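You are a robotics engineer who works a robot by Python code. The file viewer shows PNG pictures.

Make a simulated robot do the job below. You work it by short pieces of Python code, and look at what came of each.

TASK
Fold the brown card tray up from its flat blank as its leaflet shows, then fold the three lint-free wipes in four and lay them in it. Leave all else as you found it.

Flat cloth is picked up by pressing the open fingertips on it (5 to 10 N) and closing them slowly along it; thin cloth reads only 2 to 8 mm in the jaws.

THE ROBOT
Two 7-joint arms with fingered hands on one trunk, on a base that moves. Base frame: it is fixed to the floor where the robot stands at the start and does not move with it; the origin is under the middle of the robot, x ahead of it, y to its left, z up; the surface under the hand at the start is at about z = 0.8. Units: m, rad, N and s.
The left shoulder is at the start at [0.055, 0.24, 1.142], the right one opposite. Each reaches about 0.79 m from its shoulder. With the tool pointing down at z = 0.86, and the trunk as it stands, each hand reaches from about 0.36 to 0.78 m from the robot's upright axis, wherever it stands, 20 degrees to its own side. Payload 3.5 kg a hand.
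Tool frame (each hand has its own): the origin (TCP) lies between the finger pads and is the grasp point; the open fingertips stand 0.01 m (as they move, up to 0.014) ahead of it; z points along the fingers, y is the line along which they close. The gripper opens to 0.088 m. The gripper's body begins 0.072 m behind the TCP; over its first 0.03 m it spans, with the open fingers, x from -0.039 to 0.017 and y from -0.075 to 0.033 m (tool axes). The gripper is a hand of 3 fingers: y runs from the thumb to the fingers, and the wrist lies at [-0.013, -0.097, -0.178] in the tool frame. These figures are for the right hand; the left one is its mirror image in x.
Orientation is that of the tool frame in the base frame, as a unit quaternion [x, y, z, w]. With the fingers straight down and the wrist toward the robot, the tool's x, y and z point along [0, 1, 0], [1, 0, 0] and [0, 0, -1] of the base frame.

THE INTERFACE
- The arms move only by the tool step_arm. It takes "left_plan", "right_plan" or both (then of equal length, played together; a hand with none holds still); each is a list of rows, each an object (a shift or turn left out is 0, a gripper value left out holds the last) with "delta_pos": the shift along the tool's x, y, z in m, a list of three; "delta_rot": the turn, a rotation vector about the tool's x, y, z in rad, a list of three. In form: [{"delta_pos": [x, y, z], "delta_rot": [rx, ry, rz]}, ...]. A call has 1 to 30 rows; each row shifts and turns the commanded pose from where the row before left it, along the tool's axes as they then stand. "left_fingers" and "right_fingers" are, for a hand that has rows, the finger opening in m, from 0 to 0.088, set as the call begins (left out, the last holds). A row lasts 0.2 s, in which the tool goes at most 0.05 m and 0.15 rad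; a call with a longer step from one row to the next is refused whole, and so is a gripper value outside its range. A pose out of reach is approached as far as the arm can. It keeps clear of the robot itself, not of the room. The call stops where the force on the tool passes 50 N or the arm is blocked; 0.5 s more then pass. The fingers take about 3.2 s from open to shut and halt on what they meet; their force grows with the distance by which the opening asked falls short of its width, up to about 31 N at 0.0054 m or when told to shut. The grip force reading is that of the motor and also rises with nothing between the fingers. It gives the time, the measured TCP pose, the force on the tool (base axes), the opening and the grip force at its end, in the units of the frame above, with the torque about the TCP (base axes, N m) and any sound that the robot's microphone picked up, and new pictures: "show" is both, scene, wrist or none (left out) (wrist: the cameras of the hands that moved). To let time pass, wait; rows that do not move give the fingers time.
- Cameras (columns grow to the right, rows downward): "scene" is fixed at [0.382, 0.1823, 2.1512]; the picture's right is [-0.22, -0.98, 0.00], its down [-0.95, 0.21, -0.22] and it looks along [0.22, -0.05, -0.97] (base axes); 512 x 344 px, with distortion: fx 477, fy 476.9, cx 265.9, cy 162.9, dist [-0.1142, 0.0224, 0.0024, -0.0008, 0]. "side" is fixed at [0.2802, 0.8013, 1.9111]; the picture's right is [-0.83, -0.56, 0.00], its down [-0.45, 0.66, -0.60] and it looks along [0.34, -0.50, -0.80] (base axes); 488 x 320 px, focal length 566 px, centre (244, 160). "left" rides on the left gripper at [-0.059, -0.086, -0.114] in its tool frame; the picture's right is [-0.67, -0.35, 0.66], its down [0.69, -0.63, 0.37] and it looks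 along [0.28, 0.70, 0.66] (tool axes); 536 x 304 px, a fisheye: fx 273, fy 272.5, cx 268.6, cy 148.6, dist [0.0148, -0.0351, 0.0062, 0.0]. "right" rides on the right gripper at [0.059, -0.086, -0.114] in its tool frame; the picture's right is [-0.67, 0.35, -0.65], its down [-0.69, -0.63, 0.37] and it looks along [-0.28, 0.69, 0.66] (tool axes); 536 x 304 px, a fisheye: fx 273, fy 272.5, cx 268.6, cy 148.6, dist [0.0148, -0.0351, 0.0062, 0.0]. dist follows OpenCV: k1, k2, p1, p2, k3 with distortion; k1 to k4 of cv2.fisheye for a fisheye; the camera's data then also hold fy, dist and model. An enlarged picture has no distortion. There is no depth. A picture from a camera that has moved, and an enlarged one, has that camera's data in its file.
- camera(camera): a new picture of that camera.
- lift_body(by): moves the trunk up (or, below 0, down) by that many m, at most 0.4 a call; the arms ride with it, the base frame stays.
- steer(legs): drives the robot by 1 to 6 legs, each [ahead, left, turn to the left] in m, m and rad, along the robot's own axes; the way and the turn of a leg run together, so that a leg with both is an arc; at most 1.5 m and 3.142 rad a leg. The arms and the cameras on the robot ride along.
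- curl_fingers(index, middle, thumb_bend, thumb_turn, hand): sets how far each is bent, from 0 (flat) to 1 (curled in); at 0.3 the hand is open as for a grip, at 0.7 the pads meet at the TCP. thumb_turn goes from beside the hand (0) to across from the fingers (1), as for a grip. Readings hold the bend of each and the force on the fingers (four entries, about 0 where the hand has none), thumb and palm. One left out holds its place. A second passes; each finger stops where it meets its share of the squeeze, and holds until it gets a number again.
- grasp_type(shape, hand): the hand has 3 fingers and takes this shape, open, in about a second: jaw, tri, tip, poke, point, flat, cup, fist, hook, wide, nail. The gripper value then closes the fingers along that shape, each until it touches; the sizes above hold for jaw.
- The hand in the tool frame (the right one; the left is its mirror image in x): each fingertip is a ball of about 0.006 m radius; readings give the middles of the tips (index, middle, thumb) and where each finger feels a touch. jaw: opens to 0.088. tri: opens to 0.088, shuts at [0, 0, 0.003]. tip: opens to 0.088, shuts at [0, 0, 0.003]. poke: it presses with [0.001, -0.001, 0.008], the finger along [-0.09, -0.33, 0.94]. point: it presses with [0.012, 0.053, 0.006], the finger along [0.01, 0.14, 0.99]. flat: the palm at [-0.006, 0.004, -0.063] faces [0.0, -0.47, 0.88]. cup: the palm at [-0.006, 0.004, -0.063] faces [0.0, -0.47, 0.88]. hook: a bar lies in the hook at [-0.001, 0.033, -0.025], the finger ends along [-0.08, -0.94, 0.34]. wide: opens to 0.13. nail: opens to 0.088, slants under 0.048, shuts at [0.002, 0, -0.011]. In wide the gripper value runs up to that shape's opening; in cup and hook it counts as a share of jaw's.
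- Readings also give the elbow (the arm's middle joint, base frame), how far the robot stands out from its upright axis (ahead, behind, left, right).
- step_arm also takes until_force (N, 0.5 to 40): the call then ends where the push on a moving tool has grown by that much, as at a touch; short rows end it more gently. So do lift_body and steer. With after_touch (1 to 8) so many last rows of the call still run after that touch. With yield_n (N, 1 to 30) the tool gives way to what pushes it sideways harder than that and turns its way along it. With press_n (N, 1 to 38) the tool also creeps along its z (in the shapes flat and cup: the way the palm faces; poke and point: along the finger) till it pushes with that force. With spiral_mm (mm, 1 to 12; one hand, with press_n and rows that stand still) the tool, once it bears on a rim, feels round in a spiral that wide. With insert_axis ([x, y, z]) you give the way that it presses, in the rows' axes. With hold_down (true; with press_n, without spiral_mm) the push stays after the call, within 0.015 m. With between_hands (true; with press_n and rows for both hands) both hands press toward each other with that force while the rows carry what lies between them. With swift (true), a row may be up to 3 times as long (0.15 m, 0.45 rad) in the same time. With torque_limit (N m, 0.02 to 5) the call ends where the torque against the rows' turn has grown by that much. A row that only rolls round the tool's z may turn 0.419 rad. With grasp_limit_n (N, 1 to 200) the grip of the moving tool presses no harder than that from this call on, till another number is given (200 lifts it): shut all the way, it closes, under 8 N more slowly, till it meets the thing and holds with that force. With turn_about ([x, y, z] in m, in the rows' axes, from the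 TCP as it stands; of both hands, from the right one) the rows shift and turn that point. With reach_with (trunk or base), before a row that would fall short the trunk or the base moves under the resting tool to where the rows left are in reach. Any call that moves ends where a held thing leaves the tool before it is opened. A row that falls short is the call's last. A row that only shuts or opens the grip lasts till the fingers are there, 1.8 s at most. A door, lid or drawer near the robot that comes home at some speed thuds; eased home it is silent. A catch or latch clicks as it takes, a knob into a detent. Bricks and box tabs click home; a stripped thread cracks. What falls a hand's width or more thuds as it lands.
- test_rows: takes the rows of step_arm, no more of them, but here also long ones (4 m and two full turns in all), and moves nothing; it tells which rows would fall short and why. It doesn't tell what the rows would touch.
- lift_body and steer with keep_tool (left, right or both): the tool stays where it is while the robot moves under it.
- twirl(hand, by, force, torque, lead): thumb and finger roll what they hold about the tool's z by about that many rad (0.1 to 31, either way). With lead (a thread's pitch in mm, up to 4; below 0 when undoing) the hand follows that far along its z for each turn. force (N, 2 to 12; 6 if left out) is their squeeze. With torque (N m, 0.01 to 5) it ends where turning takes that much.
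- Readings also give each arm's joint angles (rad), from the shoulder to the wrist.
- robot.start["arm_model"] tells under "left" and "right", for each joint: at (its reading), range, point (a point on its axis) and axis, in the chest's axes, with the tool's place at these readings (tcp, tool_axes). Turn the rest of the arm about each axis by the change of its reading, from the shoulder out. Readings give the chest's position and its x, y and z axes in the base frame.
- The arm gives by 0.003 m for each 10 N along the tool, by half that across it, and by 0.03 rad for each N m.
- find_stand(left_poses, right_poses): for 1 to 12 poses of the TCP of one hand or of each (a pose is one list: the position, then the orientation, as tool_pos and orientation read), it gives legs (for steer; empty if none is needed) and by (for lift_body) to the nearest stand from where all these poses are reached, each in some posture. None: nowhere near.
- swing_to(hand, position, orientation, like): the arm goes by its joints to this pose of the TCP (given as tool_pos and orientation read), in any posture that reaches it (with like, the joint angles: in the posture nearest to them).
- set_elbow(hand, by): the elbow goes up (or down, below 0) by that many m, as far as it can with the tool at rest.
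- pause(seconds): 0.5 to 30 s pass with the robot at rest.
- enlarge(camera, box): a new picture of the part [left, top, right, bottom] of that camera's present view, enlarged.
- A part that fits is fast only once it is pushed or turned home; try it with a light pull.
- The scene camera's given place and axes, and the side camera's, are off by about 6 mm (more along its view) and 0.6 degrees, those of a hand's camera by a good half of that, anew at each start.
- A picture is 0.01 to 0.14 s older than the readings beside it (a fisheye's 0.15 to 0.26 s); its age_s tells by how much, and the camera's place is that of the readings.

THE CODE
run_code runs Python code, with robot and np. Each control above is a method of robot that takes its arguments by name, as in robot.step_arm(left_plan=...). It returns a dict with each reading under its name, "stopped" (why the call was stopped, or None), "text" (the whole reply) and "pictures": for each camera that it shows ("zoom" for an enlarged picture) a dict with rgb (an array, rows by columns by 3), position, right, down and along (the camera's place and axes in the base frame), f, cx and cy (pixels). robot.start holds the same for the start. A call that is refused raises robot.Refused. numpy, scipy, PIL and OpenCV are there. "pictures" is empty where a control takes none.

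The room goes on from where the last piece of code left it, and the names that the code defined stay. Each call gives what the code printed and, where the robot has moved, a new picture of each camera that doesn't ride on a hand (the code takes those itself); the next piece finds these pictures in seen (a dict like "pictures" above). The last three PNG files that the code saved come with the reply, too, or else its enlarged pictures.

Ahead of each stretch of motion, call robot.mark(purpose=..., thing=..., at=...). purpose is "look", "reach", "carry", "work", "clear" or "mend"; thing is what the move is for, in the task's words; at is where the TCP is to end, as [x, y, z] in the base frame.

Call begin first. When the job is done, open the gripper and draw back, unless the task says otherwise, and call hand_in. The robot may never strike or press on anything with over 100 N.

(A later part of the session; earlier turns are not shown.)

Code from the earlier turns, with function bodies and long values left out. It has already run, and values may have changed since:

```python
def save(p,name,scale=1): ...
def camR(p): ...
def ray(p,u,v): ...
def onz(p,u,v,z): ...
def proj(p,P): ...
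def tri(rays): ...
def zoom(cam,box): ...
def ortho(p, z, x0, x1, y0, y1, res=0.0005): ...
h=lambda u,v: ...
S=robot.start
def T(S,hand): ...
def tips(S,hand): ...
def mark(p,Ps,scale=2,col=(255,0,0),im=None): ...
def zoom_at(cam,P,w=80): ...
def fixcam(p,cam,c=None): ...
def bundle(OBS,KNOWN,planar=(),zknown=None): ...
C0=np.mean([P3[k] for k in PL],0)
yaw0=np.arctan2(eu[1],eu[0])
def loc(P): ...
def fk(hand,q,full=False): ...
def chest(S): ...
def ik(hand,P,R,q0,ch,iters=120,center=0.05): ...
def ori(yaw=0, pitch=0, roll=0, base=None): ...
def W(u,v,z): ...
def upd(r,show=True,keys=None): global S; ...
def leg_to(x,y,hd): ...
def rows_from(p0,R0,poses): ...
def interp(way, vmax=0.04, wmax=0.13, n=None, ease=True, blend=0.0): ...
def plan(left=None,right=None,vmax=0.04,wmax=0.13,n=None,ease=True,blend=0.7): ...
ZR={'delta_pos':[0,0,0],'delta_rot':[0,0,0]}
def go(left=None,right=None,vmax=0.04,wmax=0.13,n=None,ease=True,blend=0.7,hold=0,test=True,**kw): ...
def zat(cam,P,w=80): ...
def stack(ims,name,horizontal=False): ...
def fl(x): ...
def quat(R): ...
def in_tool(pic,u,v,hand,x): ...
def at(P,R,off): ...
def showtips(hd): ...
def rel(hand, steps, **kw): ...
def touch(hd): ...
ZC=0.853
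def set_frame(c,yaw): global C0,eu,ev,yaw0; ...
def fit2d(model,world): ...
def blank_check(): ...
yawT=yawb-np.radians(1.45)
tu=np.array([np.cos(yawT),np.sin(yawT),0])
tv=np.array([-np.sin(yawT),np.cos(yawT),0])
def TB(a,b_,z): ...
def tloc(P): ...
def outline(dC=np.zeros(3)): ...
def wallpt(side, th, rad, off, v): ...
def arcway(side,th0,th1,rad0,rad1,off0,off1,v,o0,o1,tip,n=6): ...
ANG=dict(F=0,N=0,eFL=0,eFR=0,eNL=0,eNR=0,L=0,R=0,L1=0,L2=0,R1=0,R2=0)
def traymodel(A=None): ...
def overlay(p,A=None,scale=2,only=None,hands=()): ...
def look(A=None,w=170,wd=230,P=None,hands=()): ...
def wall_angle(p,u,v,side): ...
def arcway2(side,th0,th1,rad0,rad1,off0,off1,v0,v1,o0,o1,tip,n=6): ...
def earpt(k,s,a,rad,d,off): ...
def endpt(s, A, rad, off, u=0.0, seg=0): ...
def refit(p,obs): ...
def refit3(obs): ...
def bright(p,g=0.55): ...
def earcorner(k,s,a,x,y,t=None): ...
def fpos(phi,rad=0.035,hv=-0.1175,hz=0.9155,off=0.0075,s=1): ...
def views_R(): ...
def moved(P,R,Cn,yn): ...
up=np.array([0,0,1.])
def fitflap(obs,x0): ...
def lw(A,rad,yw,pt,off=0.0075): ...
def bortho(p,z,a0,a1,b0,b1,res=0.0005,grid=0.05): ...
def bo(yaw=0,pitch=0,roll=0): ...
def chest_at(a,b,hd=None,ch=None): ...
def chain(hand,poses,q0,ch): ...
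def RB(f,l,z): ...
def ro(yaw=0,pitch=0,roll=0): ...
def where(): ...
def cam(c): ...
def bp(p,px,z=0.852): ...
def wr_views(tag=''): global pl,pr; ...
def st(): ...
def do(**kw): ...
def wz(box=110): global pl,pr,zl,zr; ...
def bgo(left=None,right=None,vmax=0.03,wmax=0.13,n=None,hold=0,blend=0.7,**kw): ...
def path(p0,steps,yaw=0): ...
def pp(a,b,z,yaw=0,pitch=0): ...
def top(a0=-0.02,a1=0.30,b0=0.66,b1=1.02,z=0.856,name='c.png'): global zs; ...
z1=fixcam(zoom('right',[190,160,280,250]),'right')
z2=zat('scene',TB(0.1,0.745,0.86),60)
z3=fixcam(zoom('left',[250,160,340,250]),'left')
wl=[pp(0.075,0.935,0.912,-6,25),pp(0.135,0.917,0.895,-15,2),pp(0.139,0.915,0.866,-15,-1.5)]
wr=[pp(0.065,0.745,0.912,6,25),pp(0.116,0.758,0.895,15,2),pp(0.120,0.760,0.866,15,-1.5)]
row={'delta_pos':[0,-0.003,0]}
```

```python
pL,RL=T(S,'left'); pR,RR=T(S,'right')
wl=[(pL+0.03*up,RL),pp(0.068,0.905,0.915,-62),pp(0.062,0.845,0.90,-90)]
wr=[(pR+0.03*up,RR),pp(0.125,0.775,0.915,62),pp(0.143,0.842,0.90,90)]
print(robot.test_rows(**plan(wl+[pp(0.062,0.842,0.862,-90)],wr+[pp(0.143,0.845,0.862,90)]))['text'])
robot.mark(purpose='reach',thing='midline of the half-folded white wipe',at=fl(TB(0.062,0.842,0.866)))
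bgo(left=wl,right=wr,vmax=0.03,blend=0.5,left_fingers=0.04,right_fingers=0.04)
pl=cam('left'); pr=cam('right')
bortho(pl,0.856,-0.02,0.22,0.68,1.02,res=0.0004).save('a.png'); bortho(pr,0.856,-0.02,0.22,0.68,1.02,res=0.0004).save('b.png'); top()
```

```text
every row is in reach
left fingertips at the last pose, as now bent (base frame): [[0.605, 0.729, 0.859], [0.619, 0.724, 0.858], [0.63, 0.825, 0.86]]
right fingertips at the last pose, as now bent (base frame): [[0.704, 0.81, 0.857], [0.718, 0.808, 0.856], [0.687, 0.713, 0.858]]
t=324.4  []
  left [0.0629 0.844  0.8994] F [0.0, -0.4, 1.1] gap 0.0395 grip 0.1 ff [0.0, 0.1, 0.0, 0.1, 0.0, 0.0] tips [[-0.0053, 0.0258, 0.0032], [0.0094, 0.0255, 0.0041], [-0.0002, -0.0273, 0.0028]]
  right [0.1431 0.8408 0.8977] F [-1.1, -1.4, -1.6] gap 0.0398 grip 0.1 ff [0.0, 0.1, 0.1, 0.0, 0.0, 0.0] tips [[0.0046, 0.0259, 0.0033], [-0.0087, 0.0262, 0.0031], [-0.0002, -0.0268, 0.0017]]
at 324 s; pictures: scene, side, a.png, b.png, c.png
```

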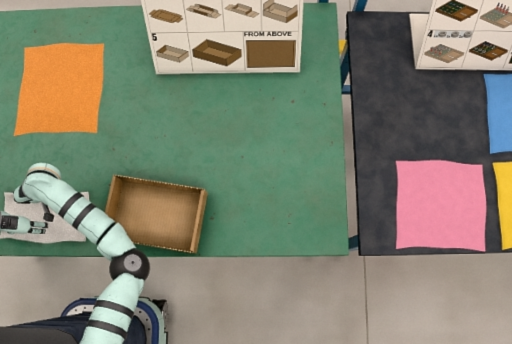

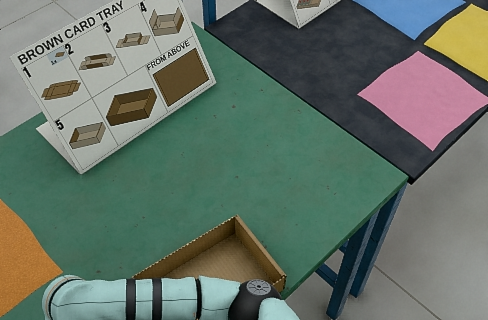

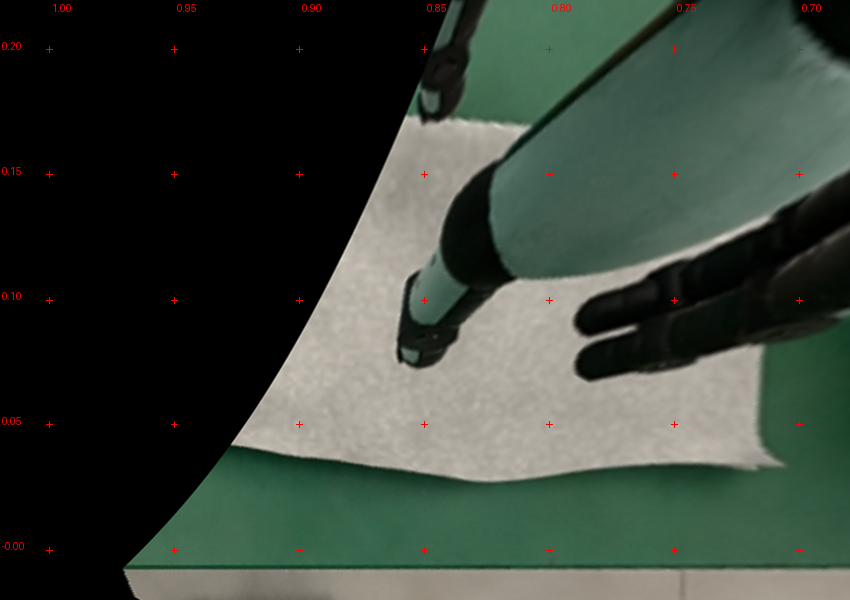

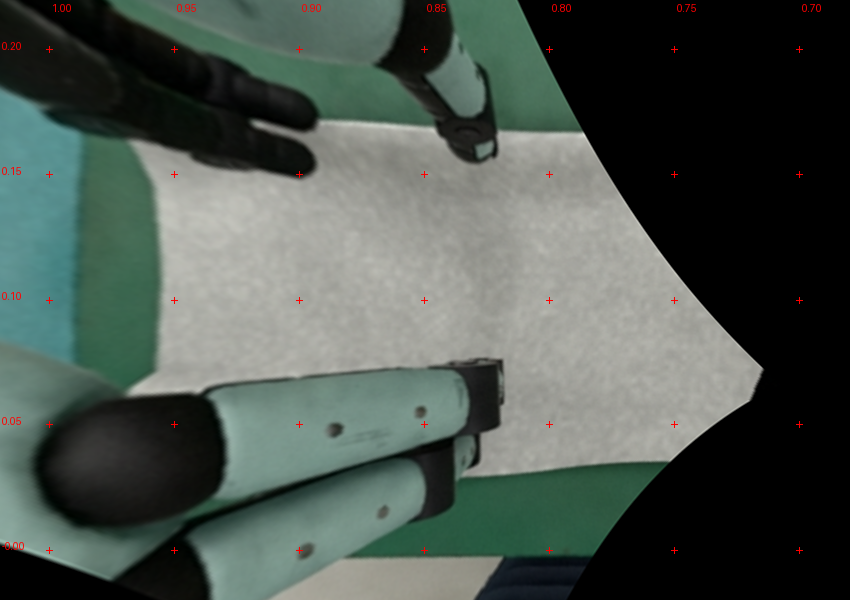

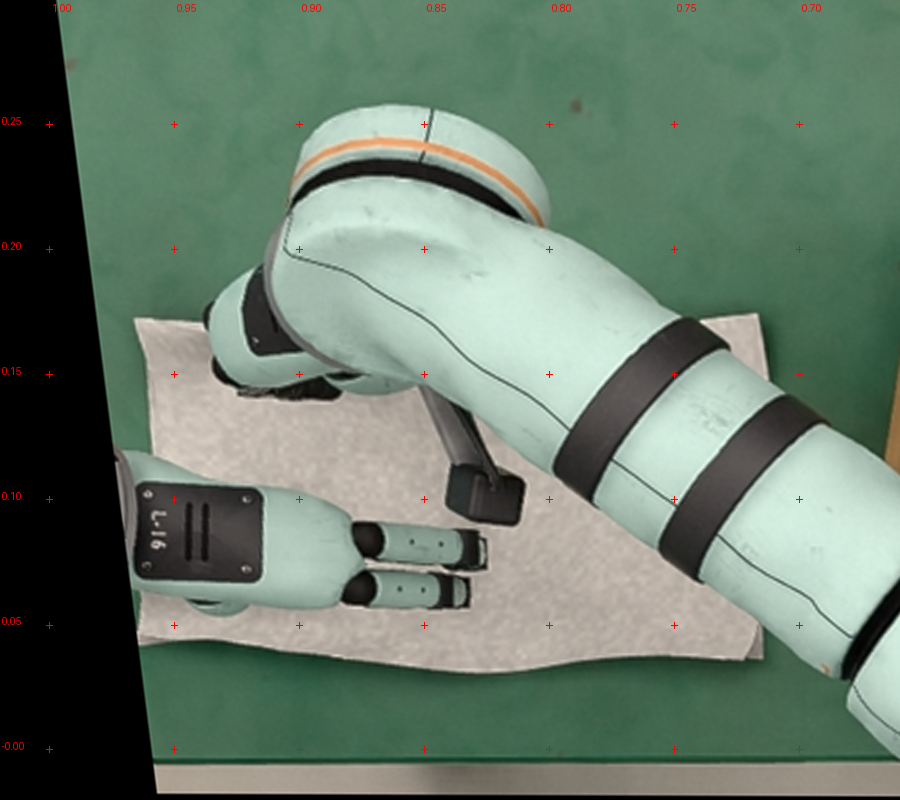

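```python
bgo(left=[pp(0.062,0.839,0.863,-90)],right=[pp(0.143,0.840,0.863,90)],vmax=0.02)
robot.mark(purpose='work',thing='second fold of the white wipe',at=fl(TB(0.062,0.839,1.0)))
do(left_plan=[ZR]*3,right_plan=[ZR]*3,press_n=6)
do(left_plan=[ZR]*8,right_plan=[ZR]*8,press_n=6,left_fingers=0,right_fingers=0,grasp_limit_n=15)
wr_views(); top()
```

```text
t=325.5  []
  left [0.0619 0.8394 0.8623] F [-1.3, -0.2, 0.0] gap 0.0395 grip 0.1 ff [0.0, 0.0, 0.0, 0.0, 0.1, 0.1] tips [[-0.0053, 0.0258, 0.0032], [0.0094, 0.0255, 0.0041], [-0.0002, -0.0273, 0.0028]]
  right [0.1439 0.84   0.8625] F [-1.0, -0.4, 0.7] gap 0.0398 grip 0.0 ff [0.0, 0.0, 0.1, 0.0, 0.0, 0.0] tips [[0.0046, 0.0259, 0.0033], [-0.0087, 0.0262, 0.0031], [-0.0002, -0.0268, 0.0017]]
t=326.6  []
  left [0.0619 0.8394 0.8606] F [0.3, -0.5, 5.0] gap 0.0404 grip 0.1 ff [0.0, 0.1, 0.1, 0.1, 0.0, 0.0] tips [[-0.0053, 0.0258, 0.0032], [0.0089, 0.0266, 0.0031], [-0.0002, -0.0273, 0.0028]]
  right [0.143  0.8402 0.8602] F [-1.6, -1.5, 8.0] gap 0.0402 grip 0.2 ff [0.1, 0.0, 0.0, 0.0, 0.1, 0.0] tips [[0.0046, 0.0259, 0.0033], [-0.0087, 0.0262, 0.0031], [-0.0002, -0.0268, 0.0017]]
t=330.4  []
  left [0.0617 0.8391 0.8615] F [-1.6, 0.6, 7.2] gap 0.0 grip 14.6 ff [0.0, 0.1, 0.0, 0.0, 0.1, 0.0] tips [[-0.0037, 0.0034, 0.0031], [0.0097, 0.0017, 0.0039], [0.0022, -0.009, 0.003]]
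  right [0.1431 0.8402 0.8609] F [-0.1, -0.3, 6.3] gap 0.0 grip 15.1 ff [0.0, 0.0, 0.0, 0.0, 0.1, 0.0] tips [[0.0053, 0.002, 0.0028], [-0.0087, 0.0029, 0.0029], [0.0001, -0.0102, 0.003]]
at 330 s; pictures: scene, side, a.png, b.png, c.png
```

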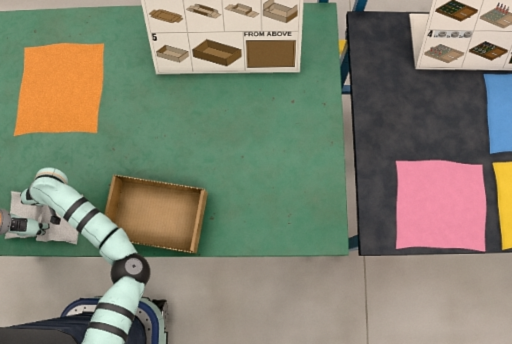

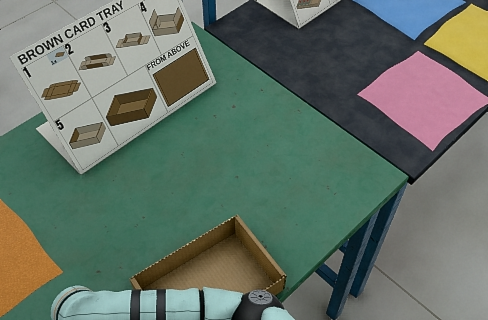

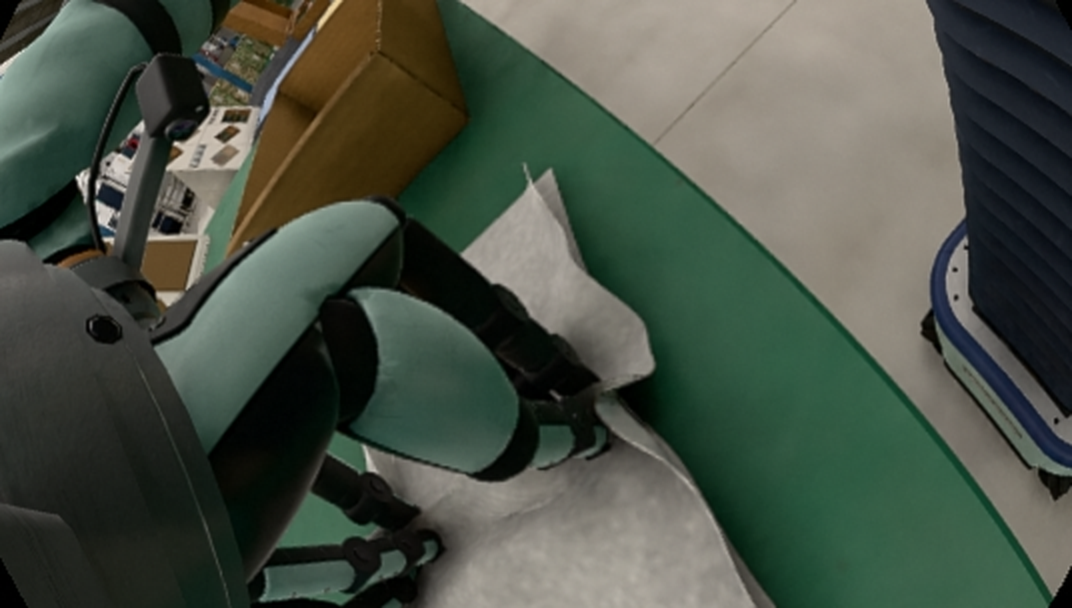

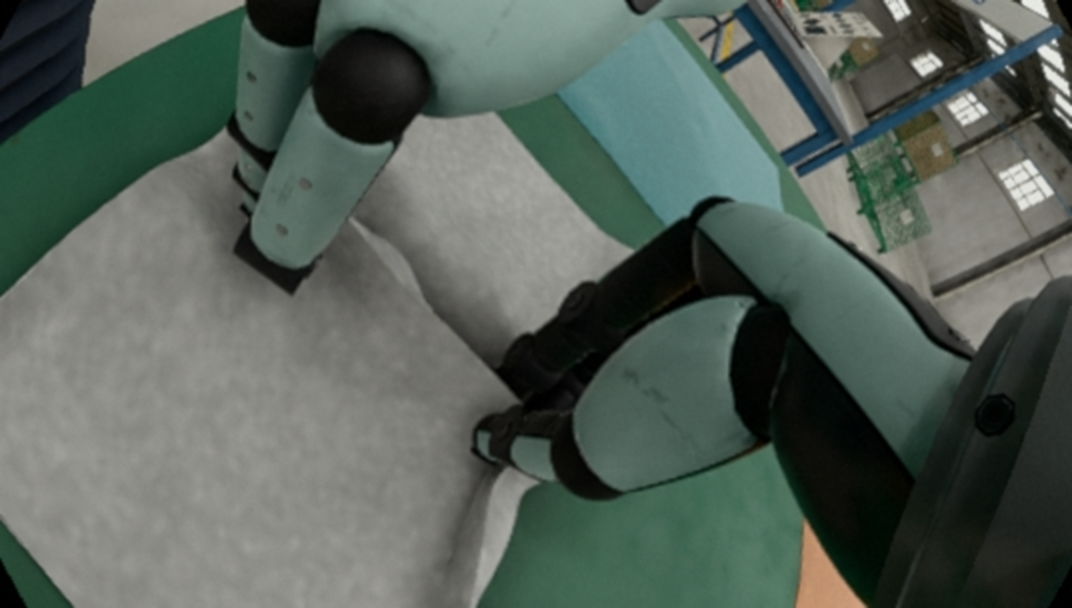

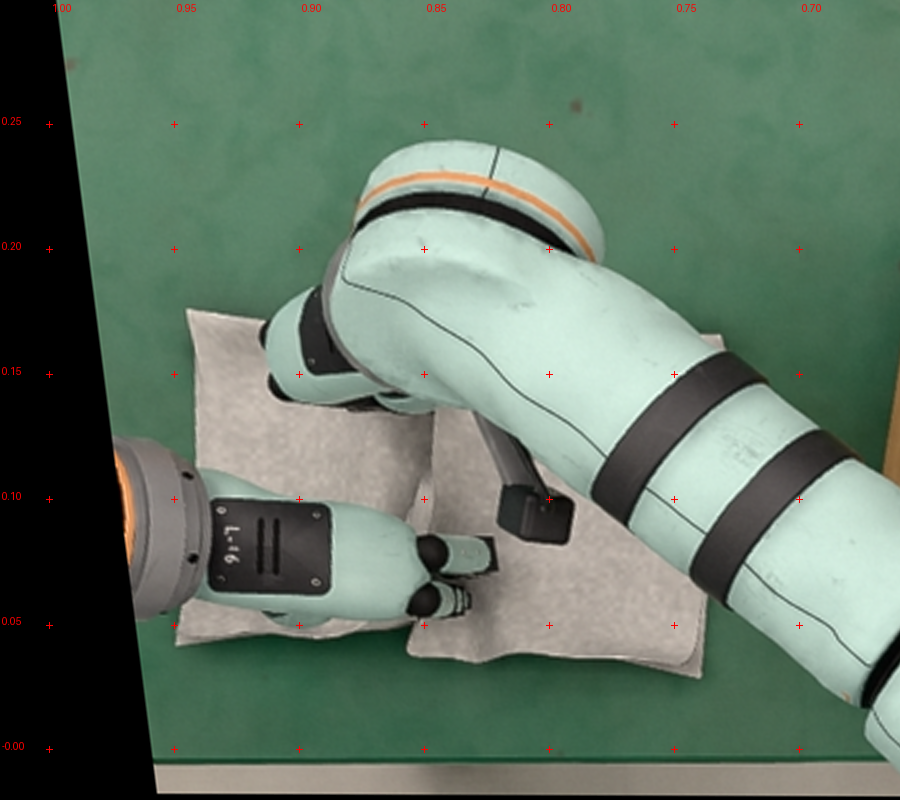

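```python
bgo(left=[pp(0.062,0.836,1.005,-90)],right=[pp(0.143,0.842,1.005,90)],vmax=0.02)
wr_views(); save(zat('scene',TB(0.1,0.83,0.94),130),'c.png',2)
```

```text
t=332.7  []
  left [0.0618 0.8361 1.0023] F [0.0, -0.9, 0.5] gap 0.0 grip 15.1 ff [0.0, 0.0, 0.0, 0.0, 0.0, 0.0] tips [[-0.0037, 0.0034, 0.0031], [0.0097, 0.0017, 0.0039], [0.0022, -0.009, 0.003]]
  right [0.1441 0.8422 1.0021] F [-0.2, 0.0, -1.9] gap 0.0 grip 15.3 ff [0.0, 0.0, 0.0, 0.0, 0.1, 0.0] tips [[0.0053, 0.002, 0.0028], [-0.0087, 0.0029, 0.0029], [0.0001, -0.0102, 0.003]]
at 333 s; pictures: scene, side, a.png, b.png, c.png
```

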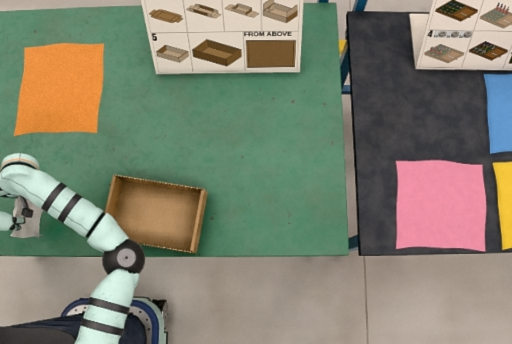

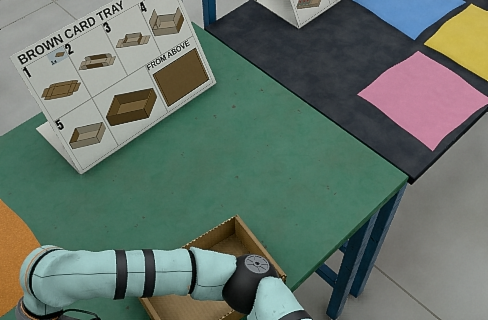

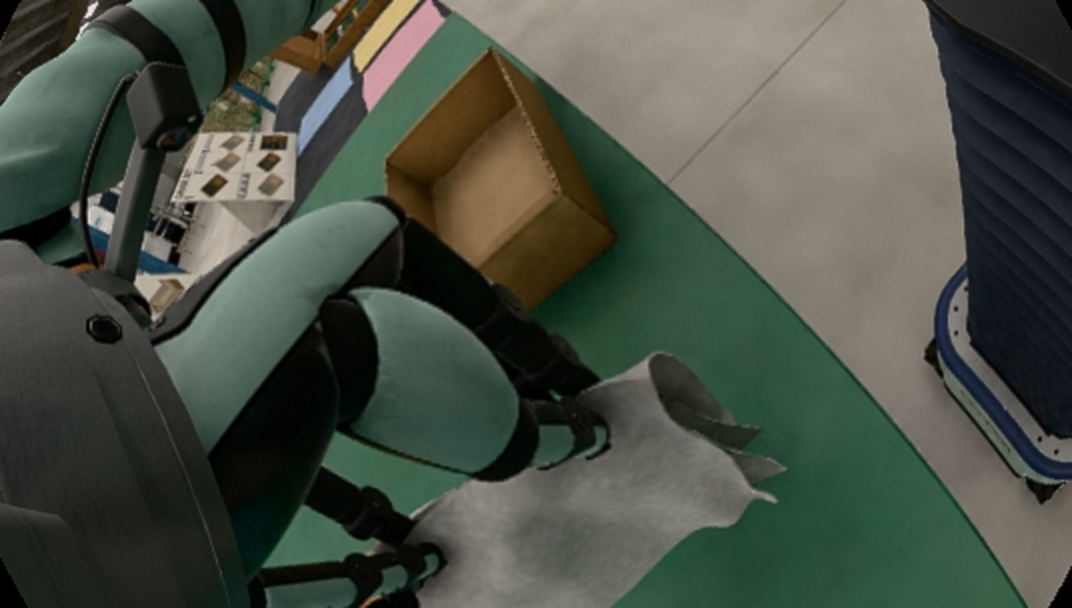

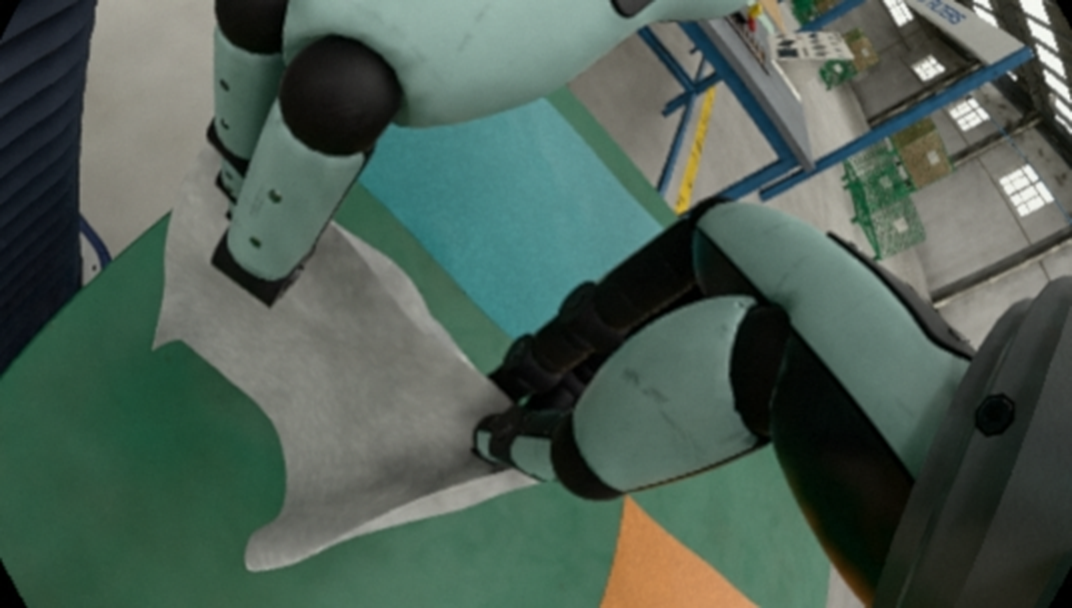

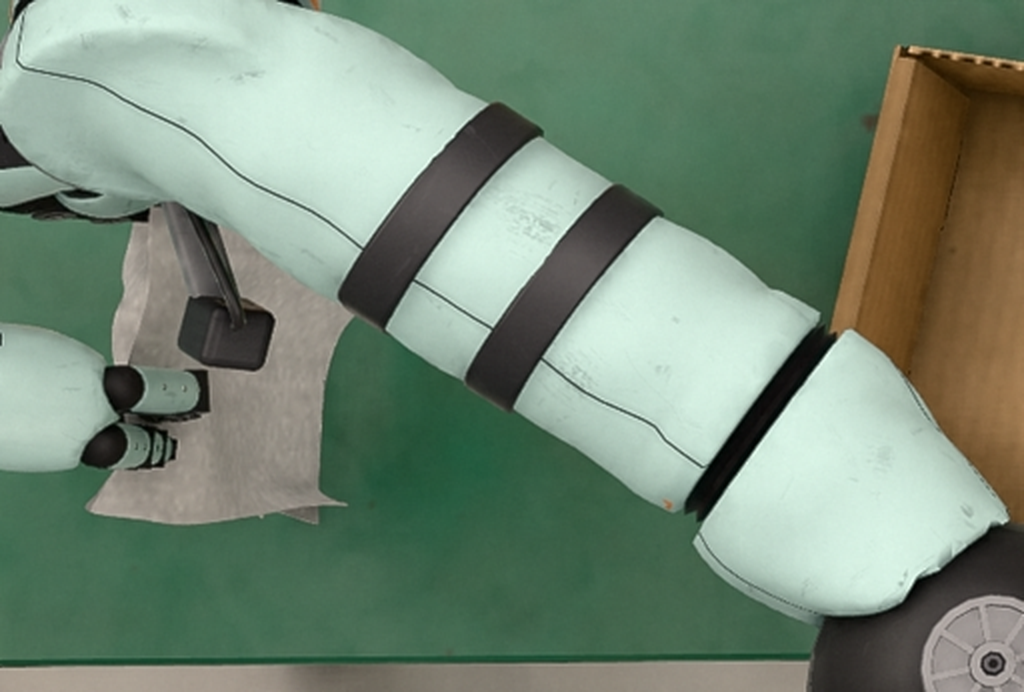

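```python
def along(p,px,c,ds=(0.1,0.11,0.12,0.13)):
    o,r=ray(p,*h(*px)); out=[]
    for t in np.arange(0.08,0.34,0.02):
        P=o+t*r; out.append((tloc(P).round(3).tolist(),round(float(np.linalg.norm(P-c)),3)))
    return out
for x in along(pr,(255,565),T(S,'right')[0]): print(x)
zs=zat('scene',TB(0.1,0.83,0.94),130)
print('near corner (right half, outer)',tloc(tri([ray(pr,*h(153,348)),ray(zs,*h(346,504))])[0]))
zs2=zat('side',TB(0.11,0.52,0.88),200); zs3=zat('scene',TB(0.11,0.52,0.88),170)
set_frame(TB(0.108,0.523,ZC),yawT-np.radians(8.3))
overlay(zs3,ANG).save('a.png'); overlay(pl,ANG).save('b.png')
```

```text
([0.102, 0.765, 1.038], 0.095)
([0.106, 0.767, 1.019], 0.086)
([0.11, 0.768, 0.999], 0.081)
([0.114, 0.77, 0.98], 0.081)
([0.118, 0.771, 0.96], 0.086)
([0.123, 0.773, 0.941], 0.095)
([0.127, 0.774, 0.921], 0.107)
([0.131, 0.776, 0.902], 0.121)
([0.135, 0.778, 0.882], 0.136)
([0.139, 0.779, 0.863], 0.153)
([0.143, 0.781, 0.843], 0.17)
([0.148, 0.782, 0.824], 0.188)
([0.152, 0.784, 0.804], 0.206)
near corner (right half, outer) [0.0492 0.8154 0.9027]
at 335 s; pictures: a.png, b.png
```

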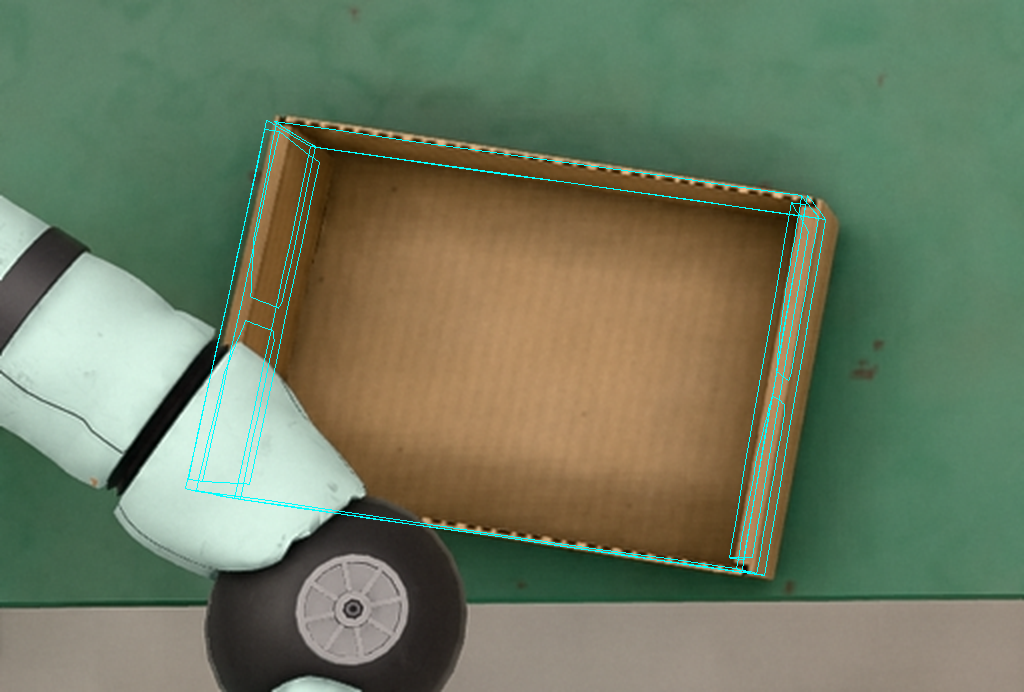

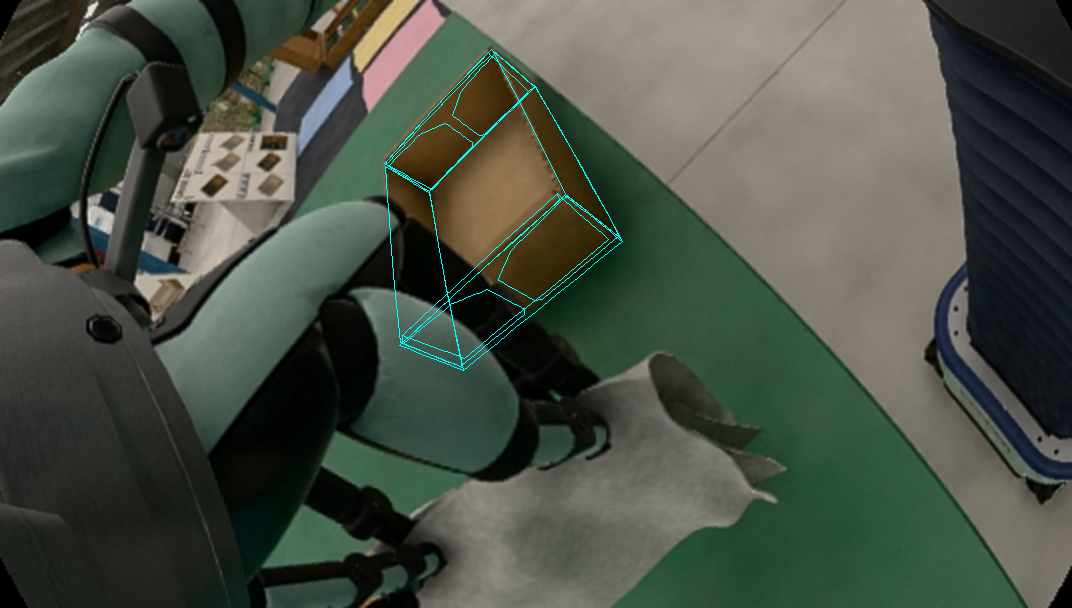

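```python
refit3([(zs3,(.083,.1205,.062),(283,119)),(zs3,(.083,-.1205,.062),(815,199)),(zs3,(-.083,-.1205,.062),(752,570))])
print('tray',tloc(C0),np.degrees(yaw0-yawT)); TRAY=(C0.copy(),yaw0)
x,y,hd=S['robot x, y, heading']; d=0.025*tu-0.225*tv
robot.mark(purpose='carry',thing='folded white wipe into the tray',at=fl(W(-0.04,-0.058,0.882)))
r=upd(robot.steer(legs=[leg_to(x+d[0],y+d[1],hd)]),show=False); print(r['stopped']); where()
pl=cam('left'); pr=cam('right'); overlay(pl,ANG).save('a.png'); overlay(pr,ANG).save('b.png'); save(zat('scene',TB(0.11,0.6,0.92),170),'c.png',2)
print(loc(T(S,'left')[0]),loc(T(S,'right')[0]))
```

```text
moved 0.0005047033028525191 -0.005711061290477255 -0.03649650292759932 res px 2.156943407457163
tray [0.1077 0.5173 0.853 ] -8.336496502927597
None
robot [-0.358  0.62   0.   ] -0.4 L [0.087  0.611  1.0014] R [0.1686 0.6165 1.0014]
[-0.0341  0.0898  1.0014] [0.0459 0.107  1.0014]
at 338 s; pictures: scene, side, a.png, b.png, c.png
```

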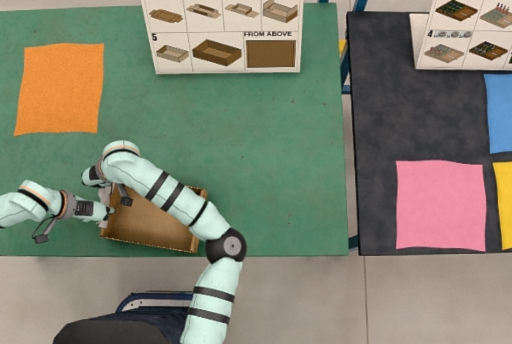

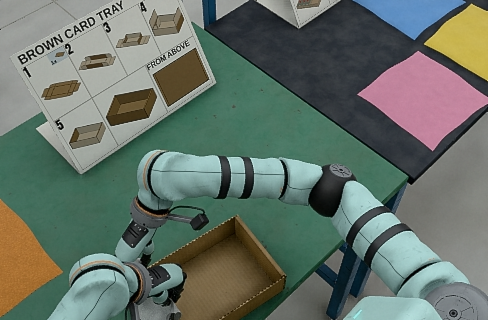

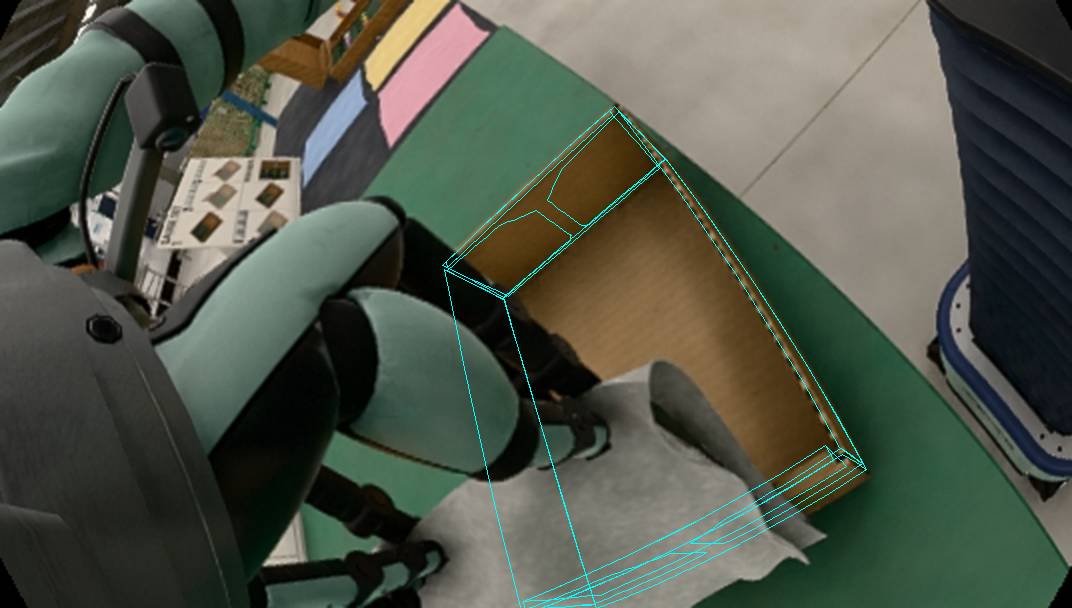

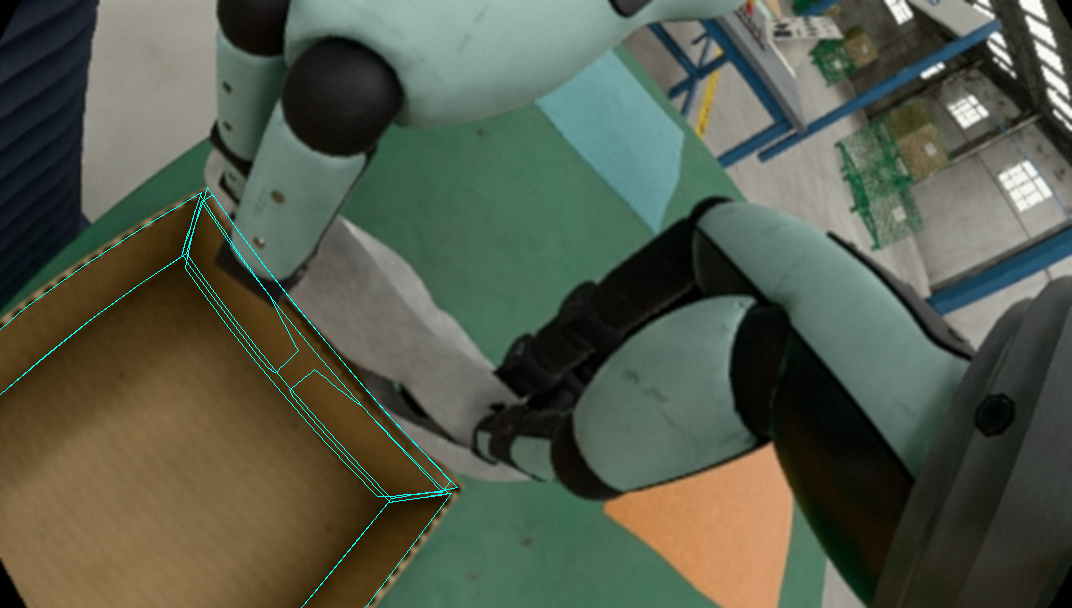

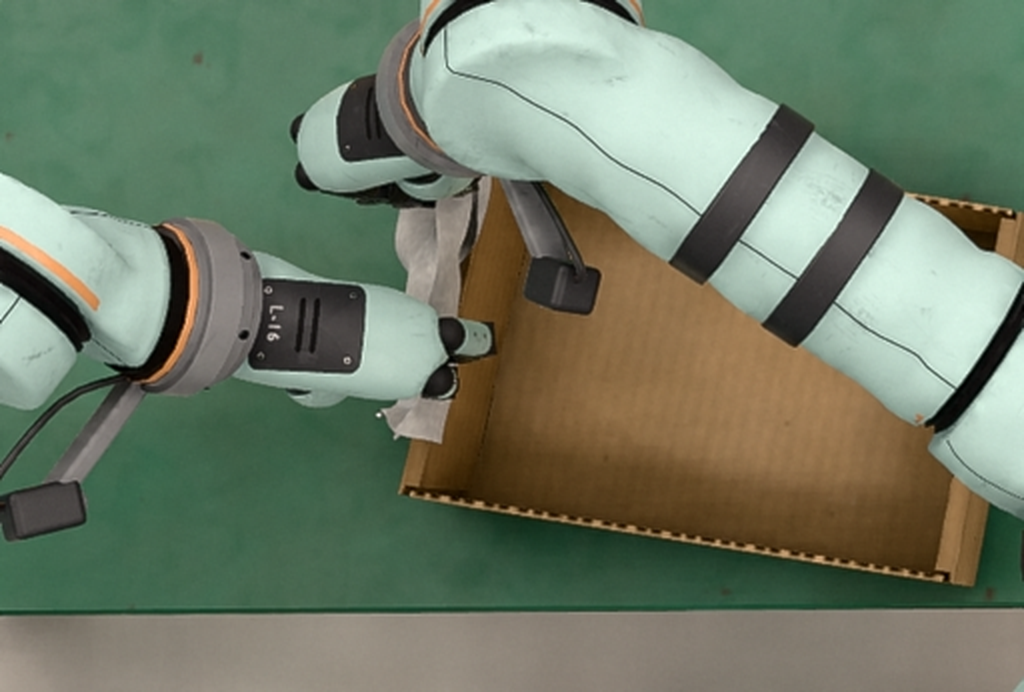

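```python
def two(vz,uL=-0.0375,uR=0.0435):
    return [(W(uL,v-0.003,z),ori(-90)) for v,z in vz],[(W(uR,v+0.003,z),ori(90)) for v,z in vz]
wl,wr=two([(0.06,0.99),(0.025,0.96),(-0.01,0.93),(-0.042,0.903),(-0.058,0.885)])
print(robot.test_rows(**plan(wl,wr))['text'])
bgo(left=wl[:-1],right=wr[:-1],vmax=0.016,wmax=0.05)
wr_views(); save(zat('scene',W(0,0,0.88),170),'c.png',2)
```

```text
every row is in reach
left fingertips at the last pose, as now bent (base frame): [[0.534, 0.405, 0.881], [0.547, 0.401, 0.881], [0.544, 0.414, 0.882]]
right fingertips at the last pose, as now bent (base frame): [[0.613, 0.388, 0.882], [0.626, 0.384, 0.882], [0.613, 0.375, 0.882]]
t=340.7  []
  left [0.0634 0.4784 0.9033] F [0.7, -0.4, 1.1] gap 0.0 grip 15.0 ff [0.0, 0.0, 0.0, 0.0, 0.0, 0.1] tips [[-0.0037, 0.0034, 0.0031], [0.0097, 0.0017, 0.0039], [0.0022, -0.009, 0.003]]
  right [0.1447 0.4735 0.9034] F [-0.2, 0.1, -0.7] gap 0.0 grip 15.1 ff [0.0, 0.0, 0.0, 0.0, 0.0, 0.0] tips [[0.0053, 0.002, 0.0028], [-0.0087, 0.0029, 0.0029], [0.0001, -0.0102, 0.003]]
at 341 s; pictures: scene, side, a.png, b.png, c.png
```

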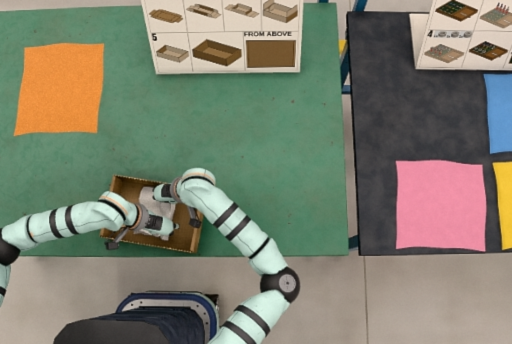

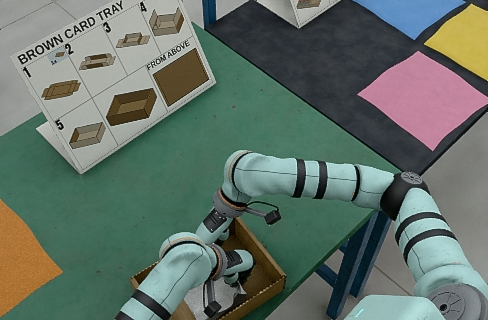

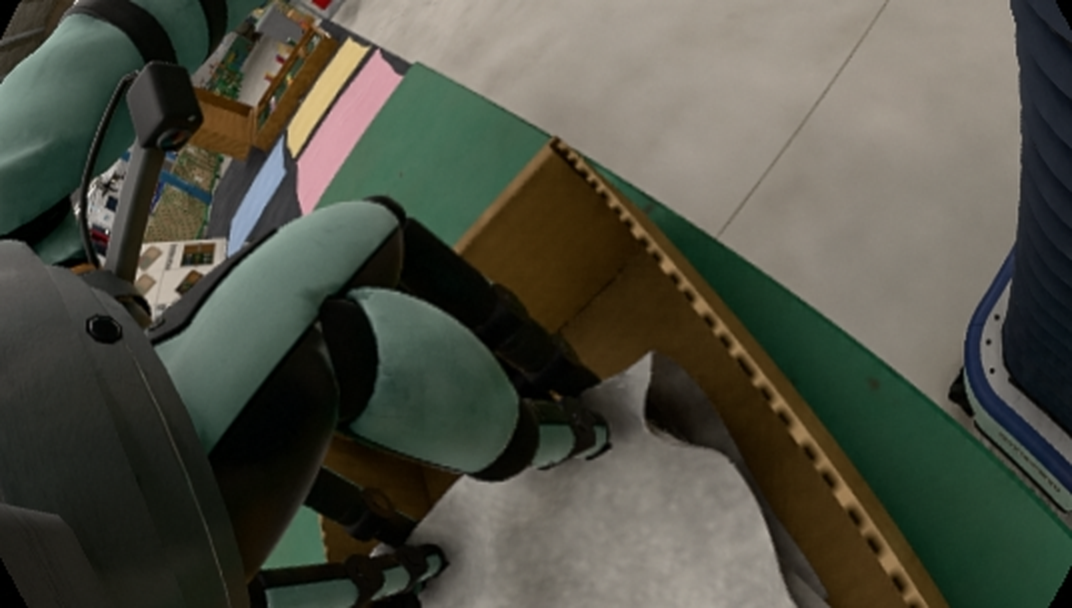

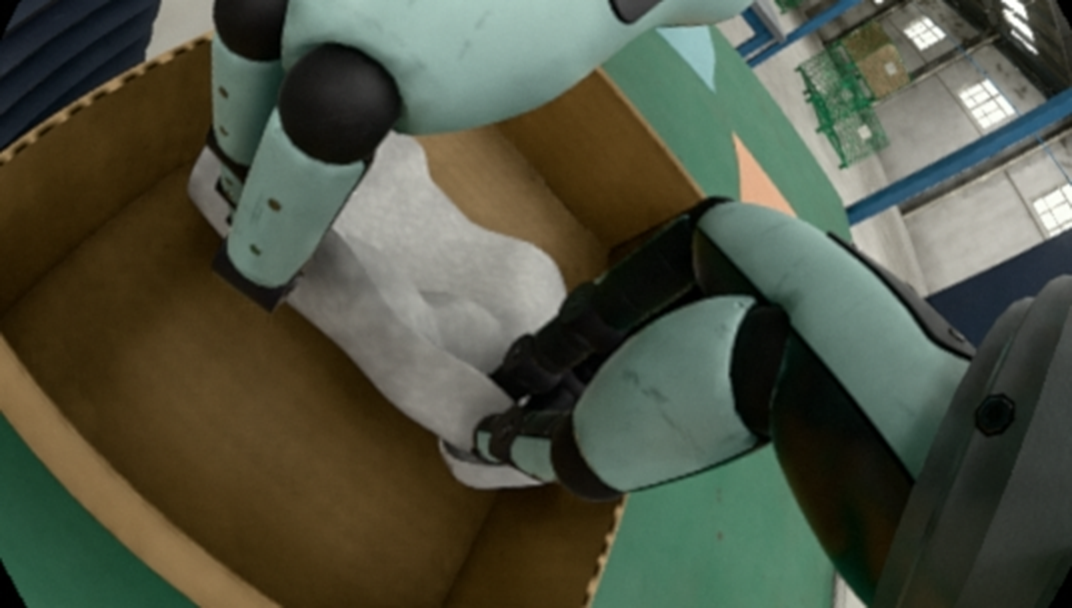

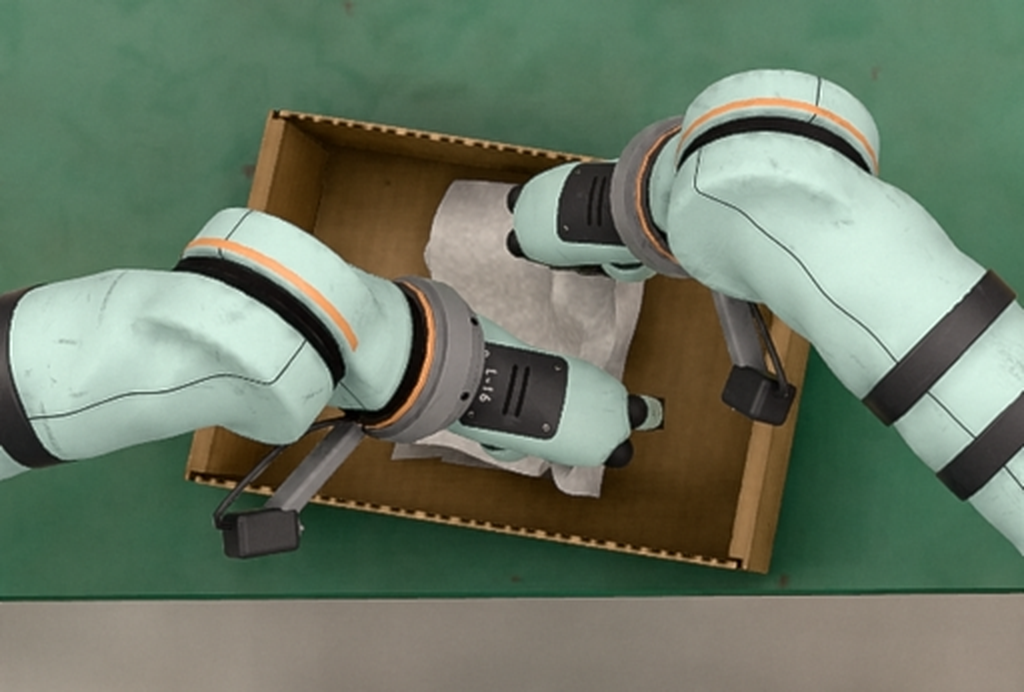

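```python
z1=fixcam(zoom('right',[150,100,330,280]),'right'); save(bright(z1,0.7),'a.png',2)
z1=fixcam(zoom('left',[270,140,440,304]),'left'); save(bright(z1,0.7),'b.png',2)
save(bright(zat('side',W(0,0,0.88),130),0.7),'c.png',2)
```

```text
at 341 s; pictures: a.png, b.png, c.png
```

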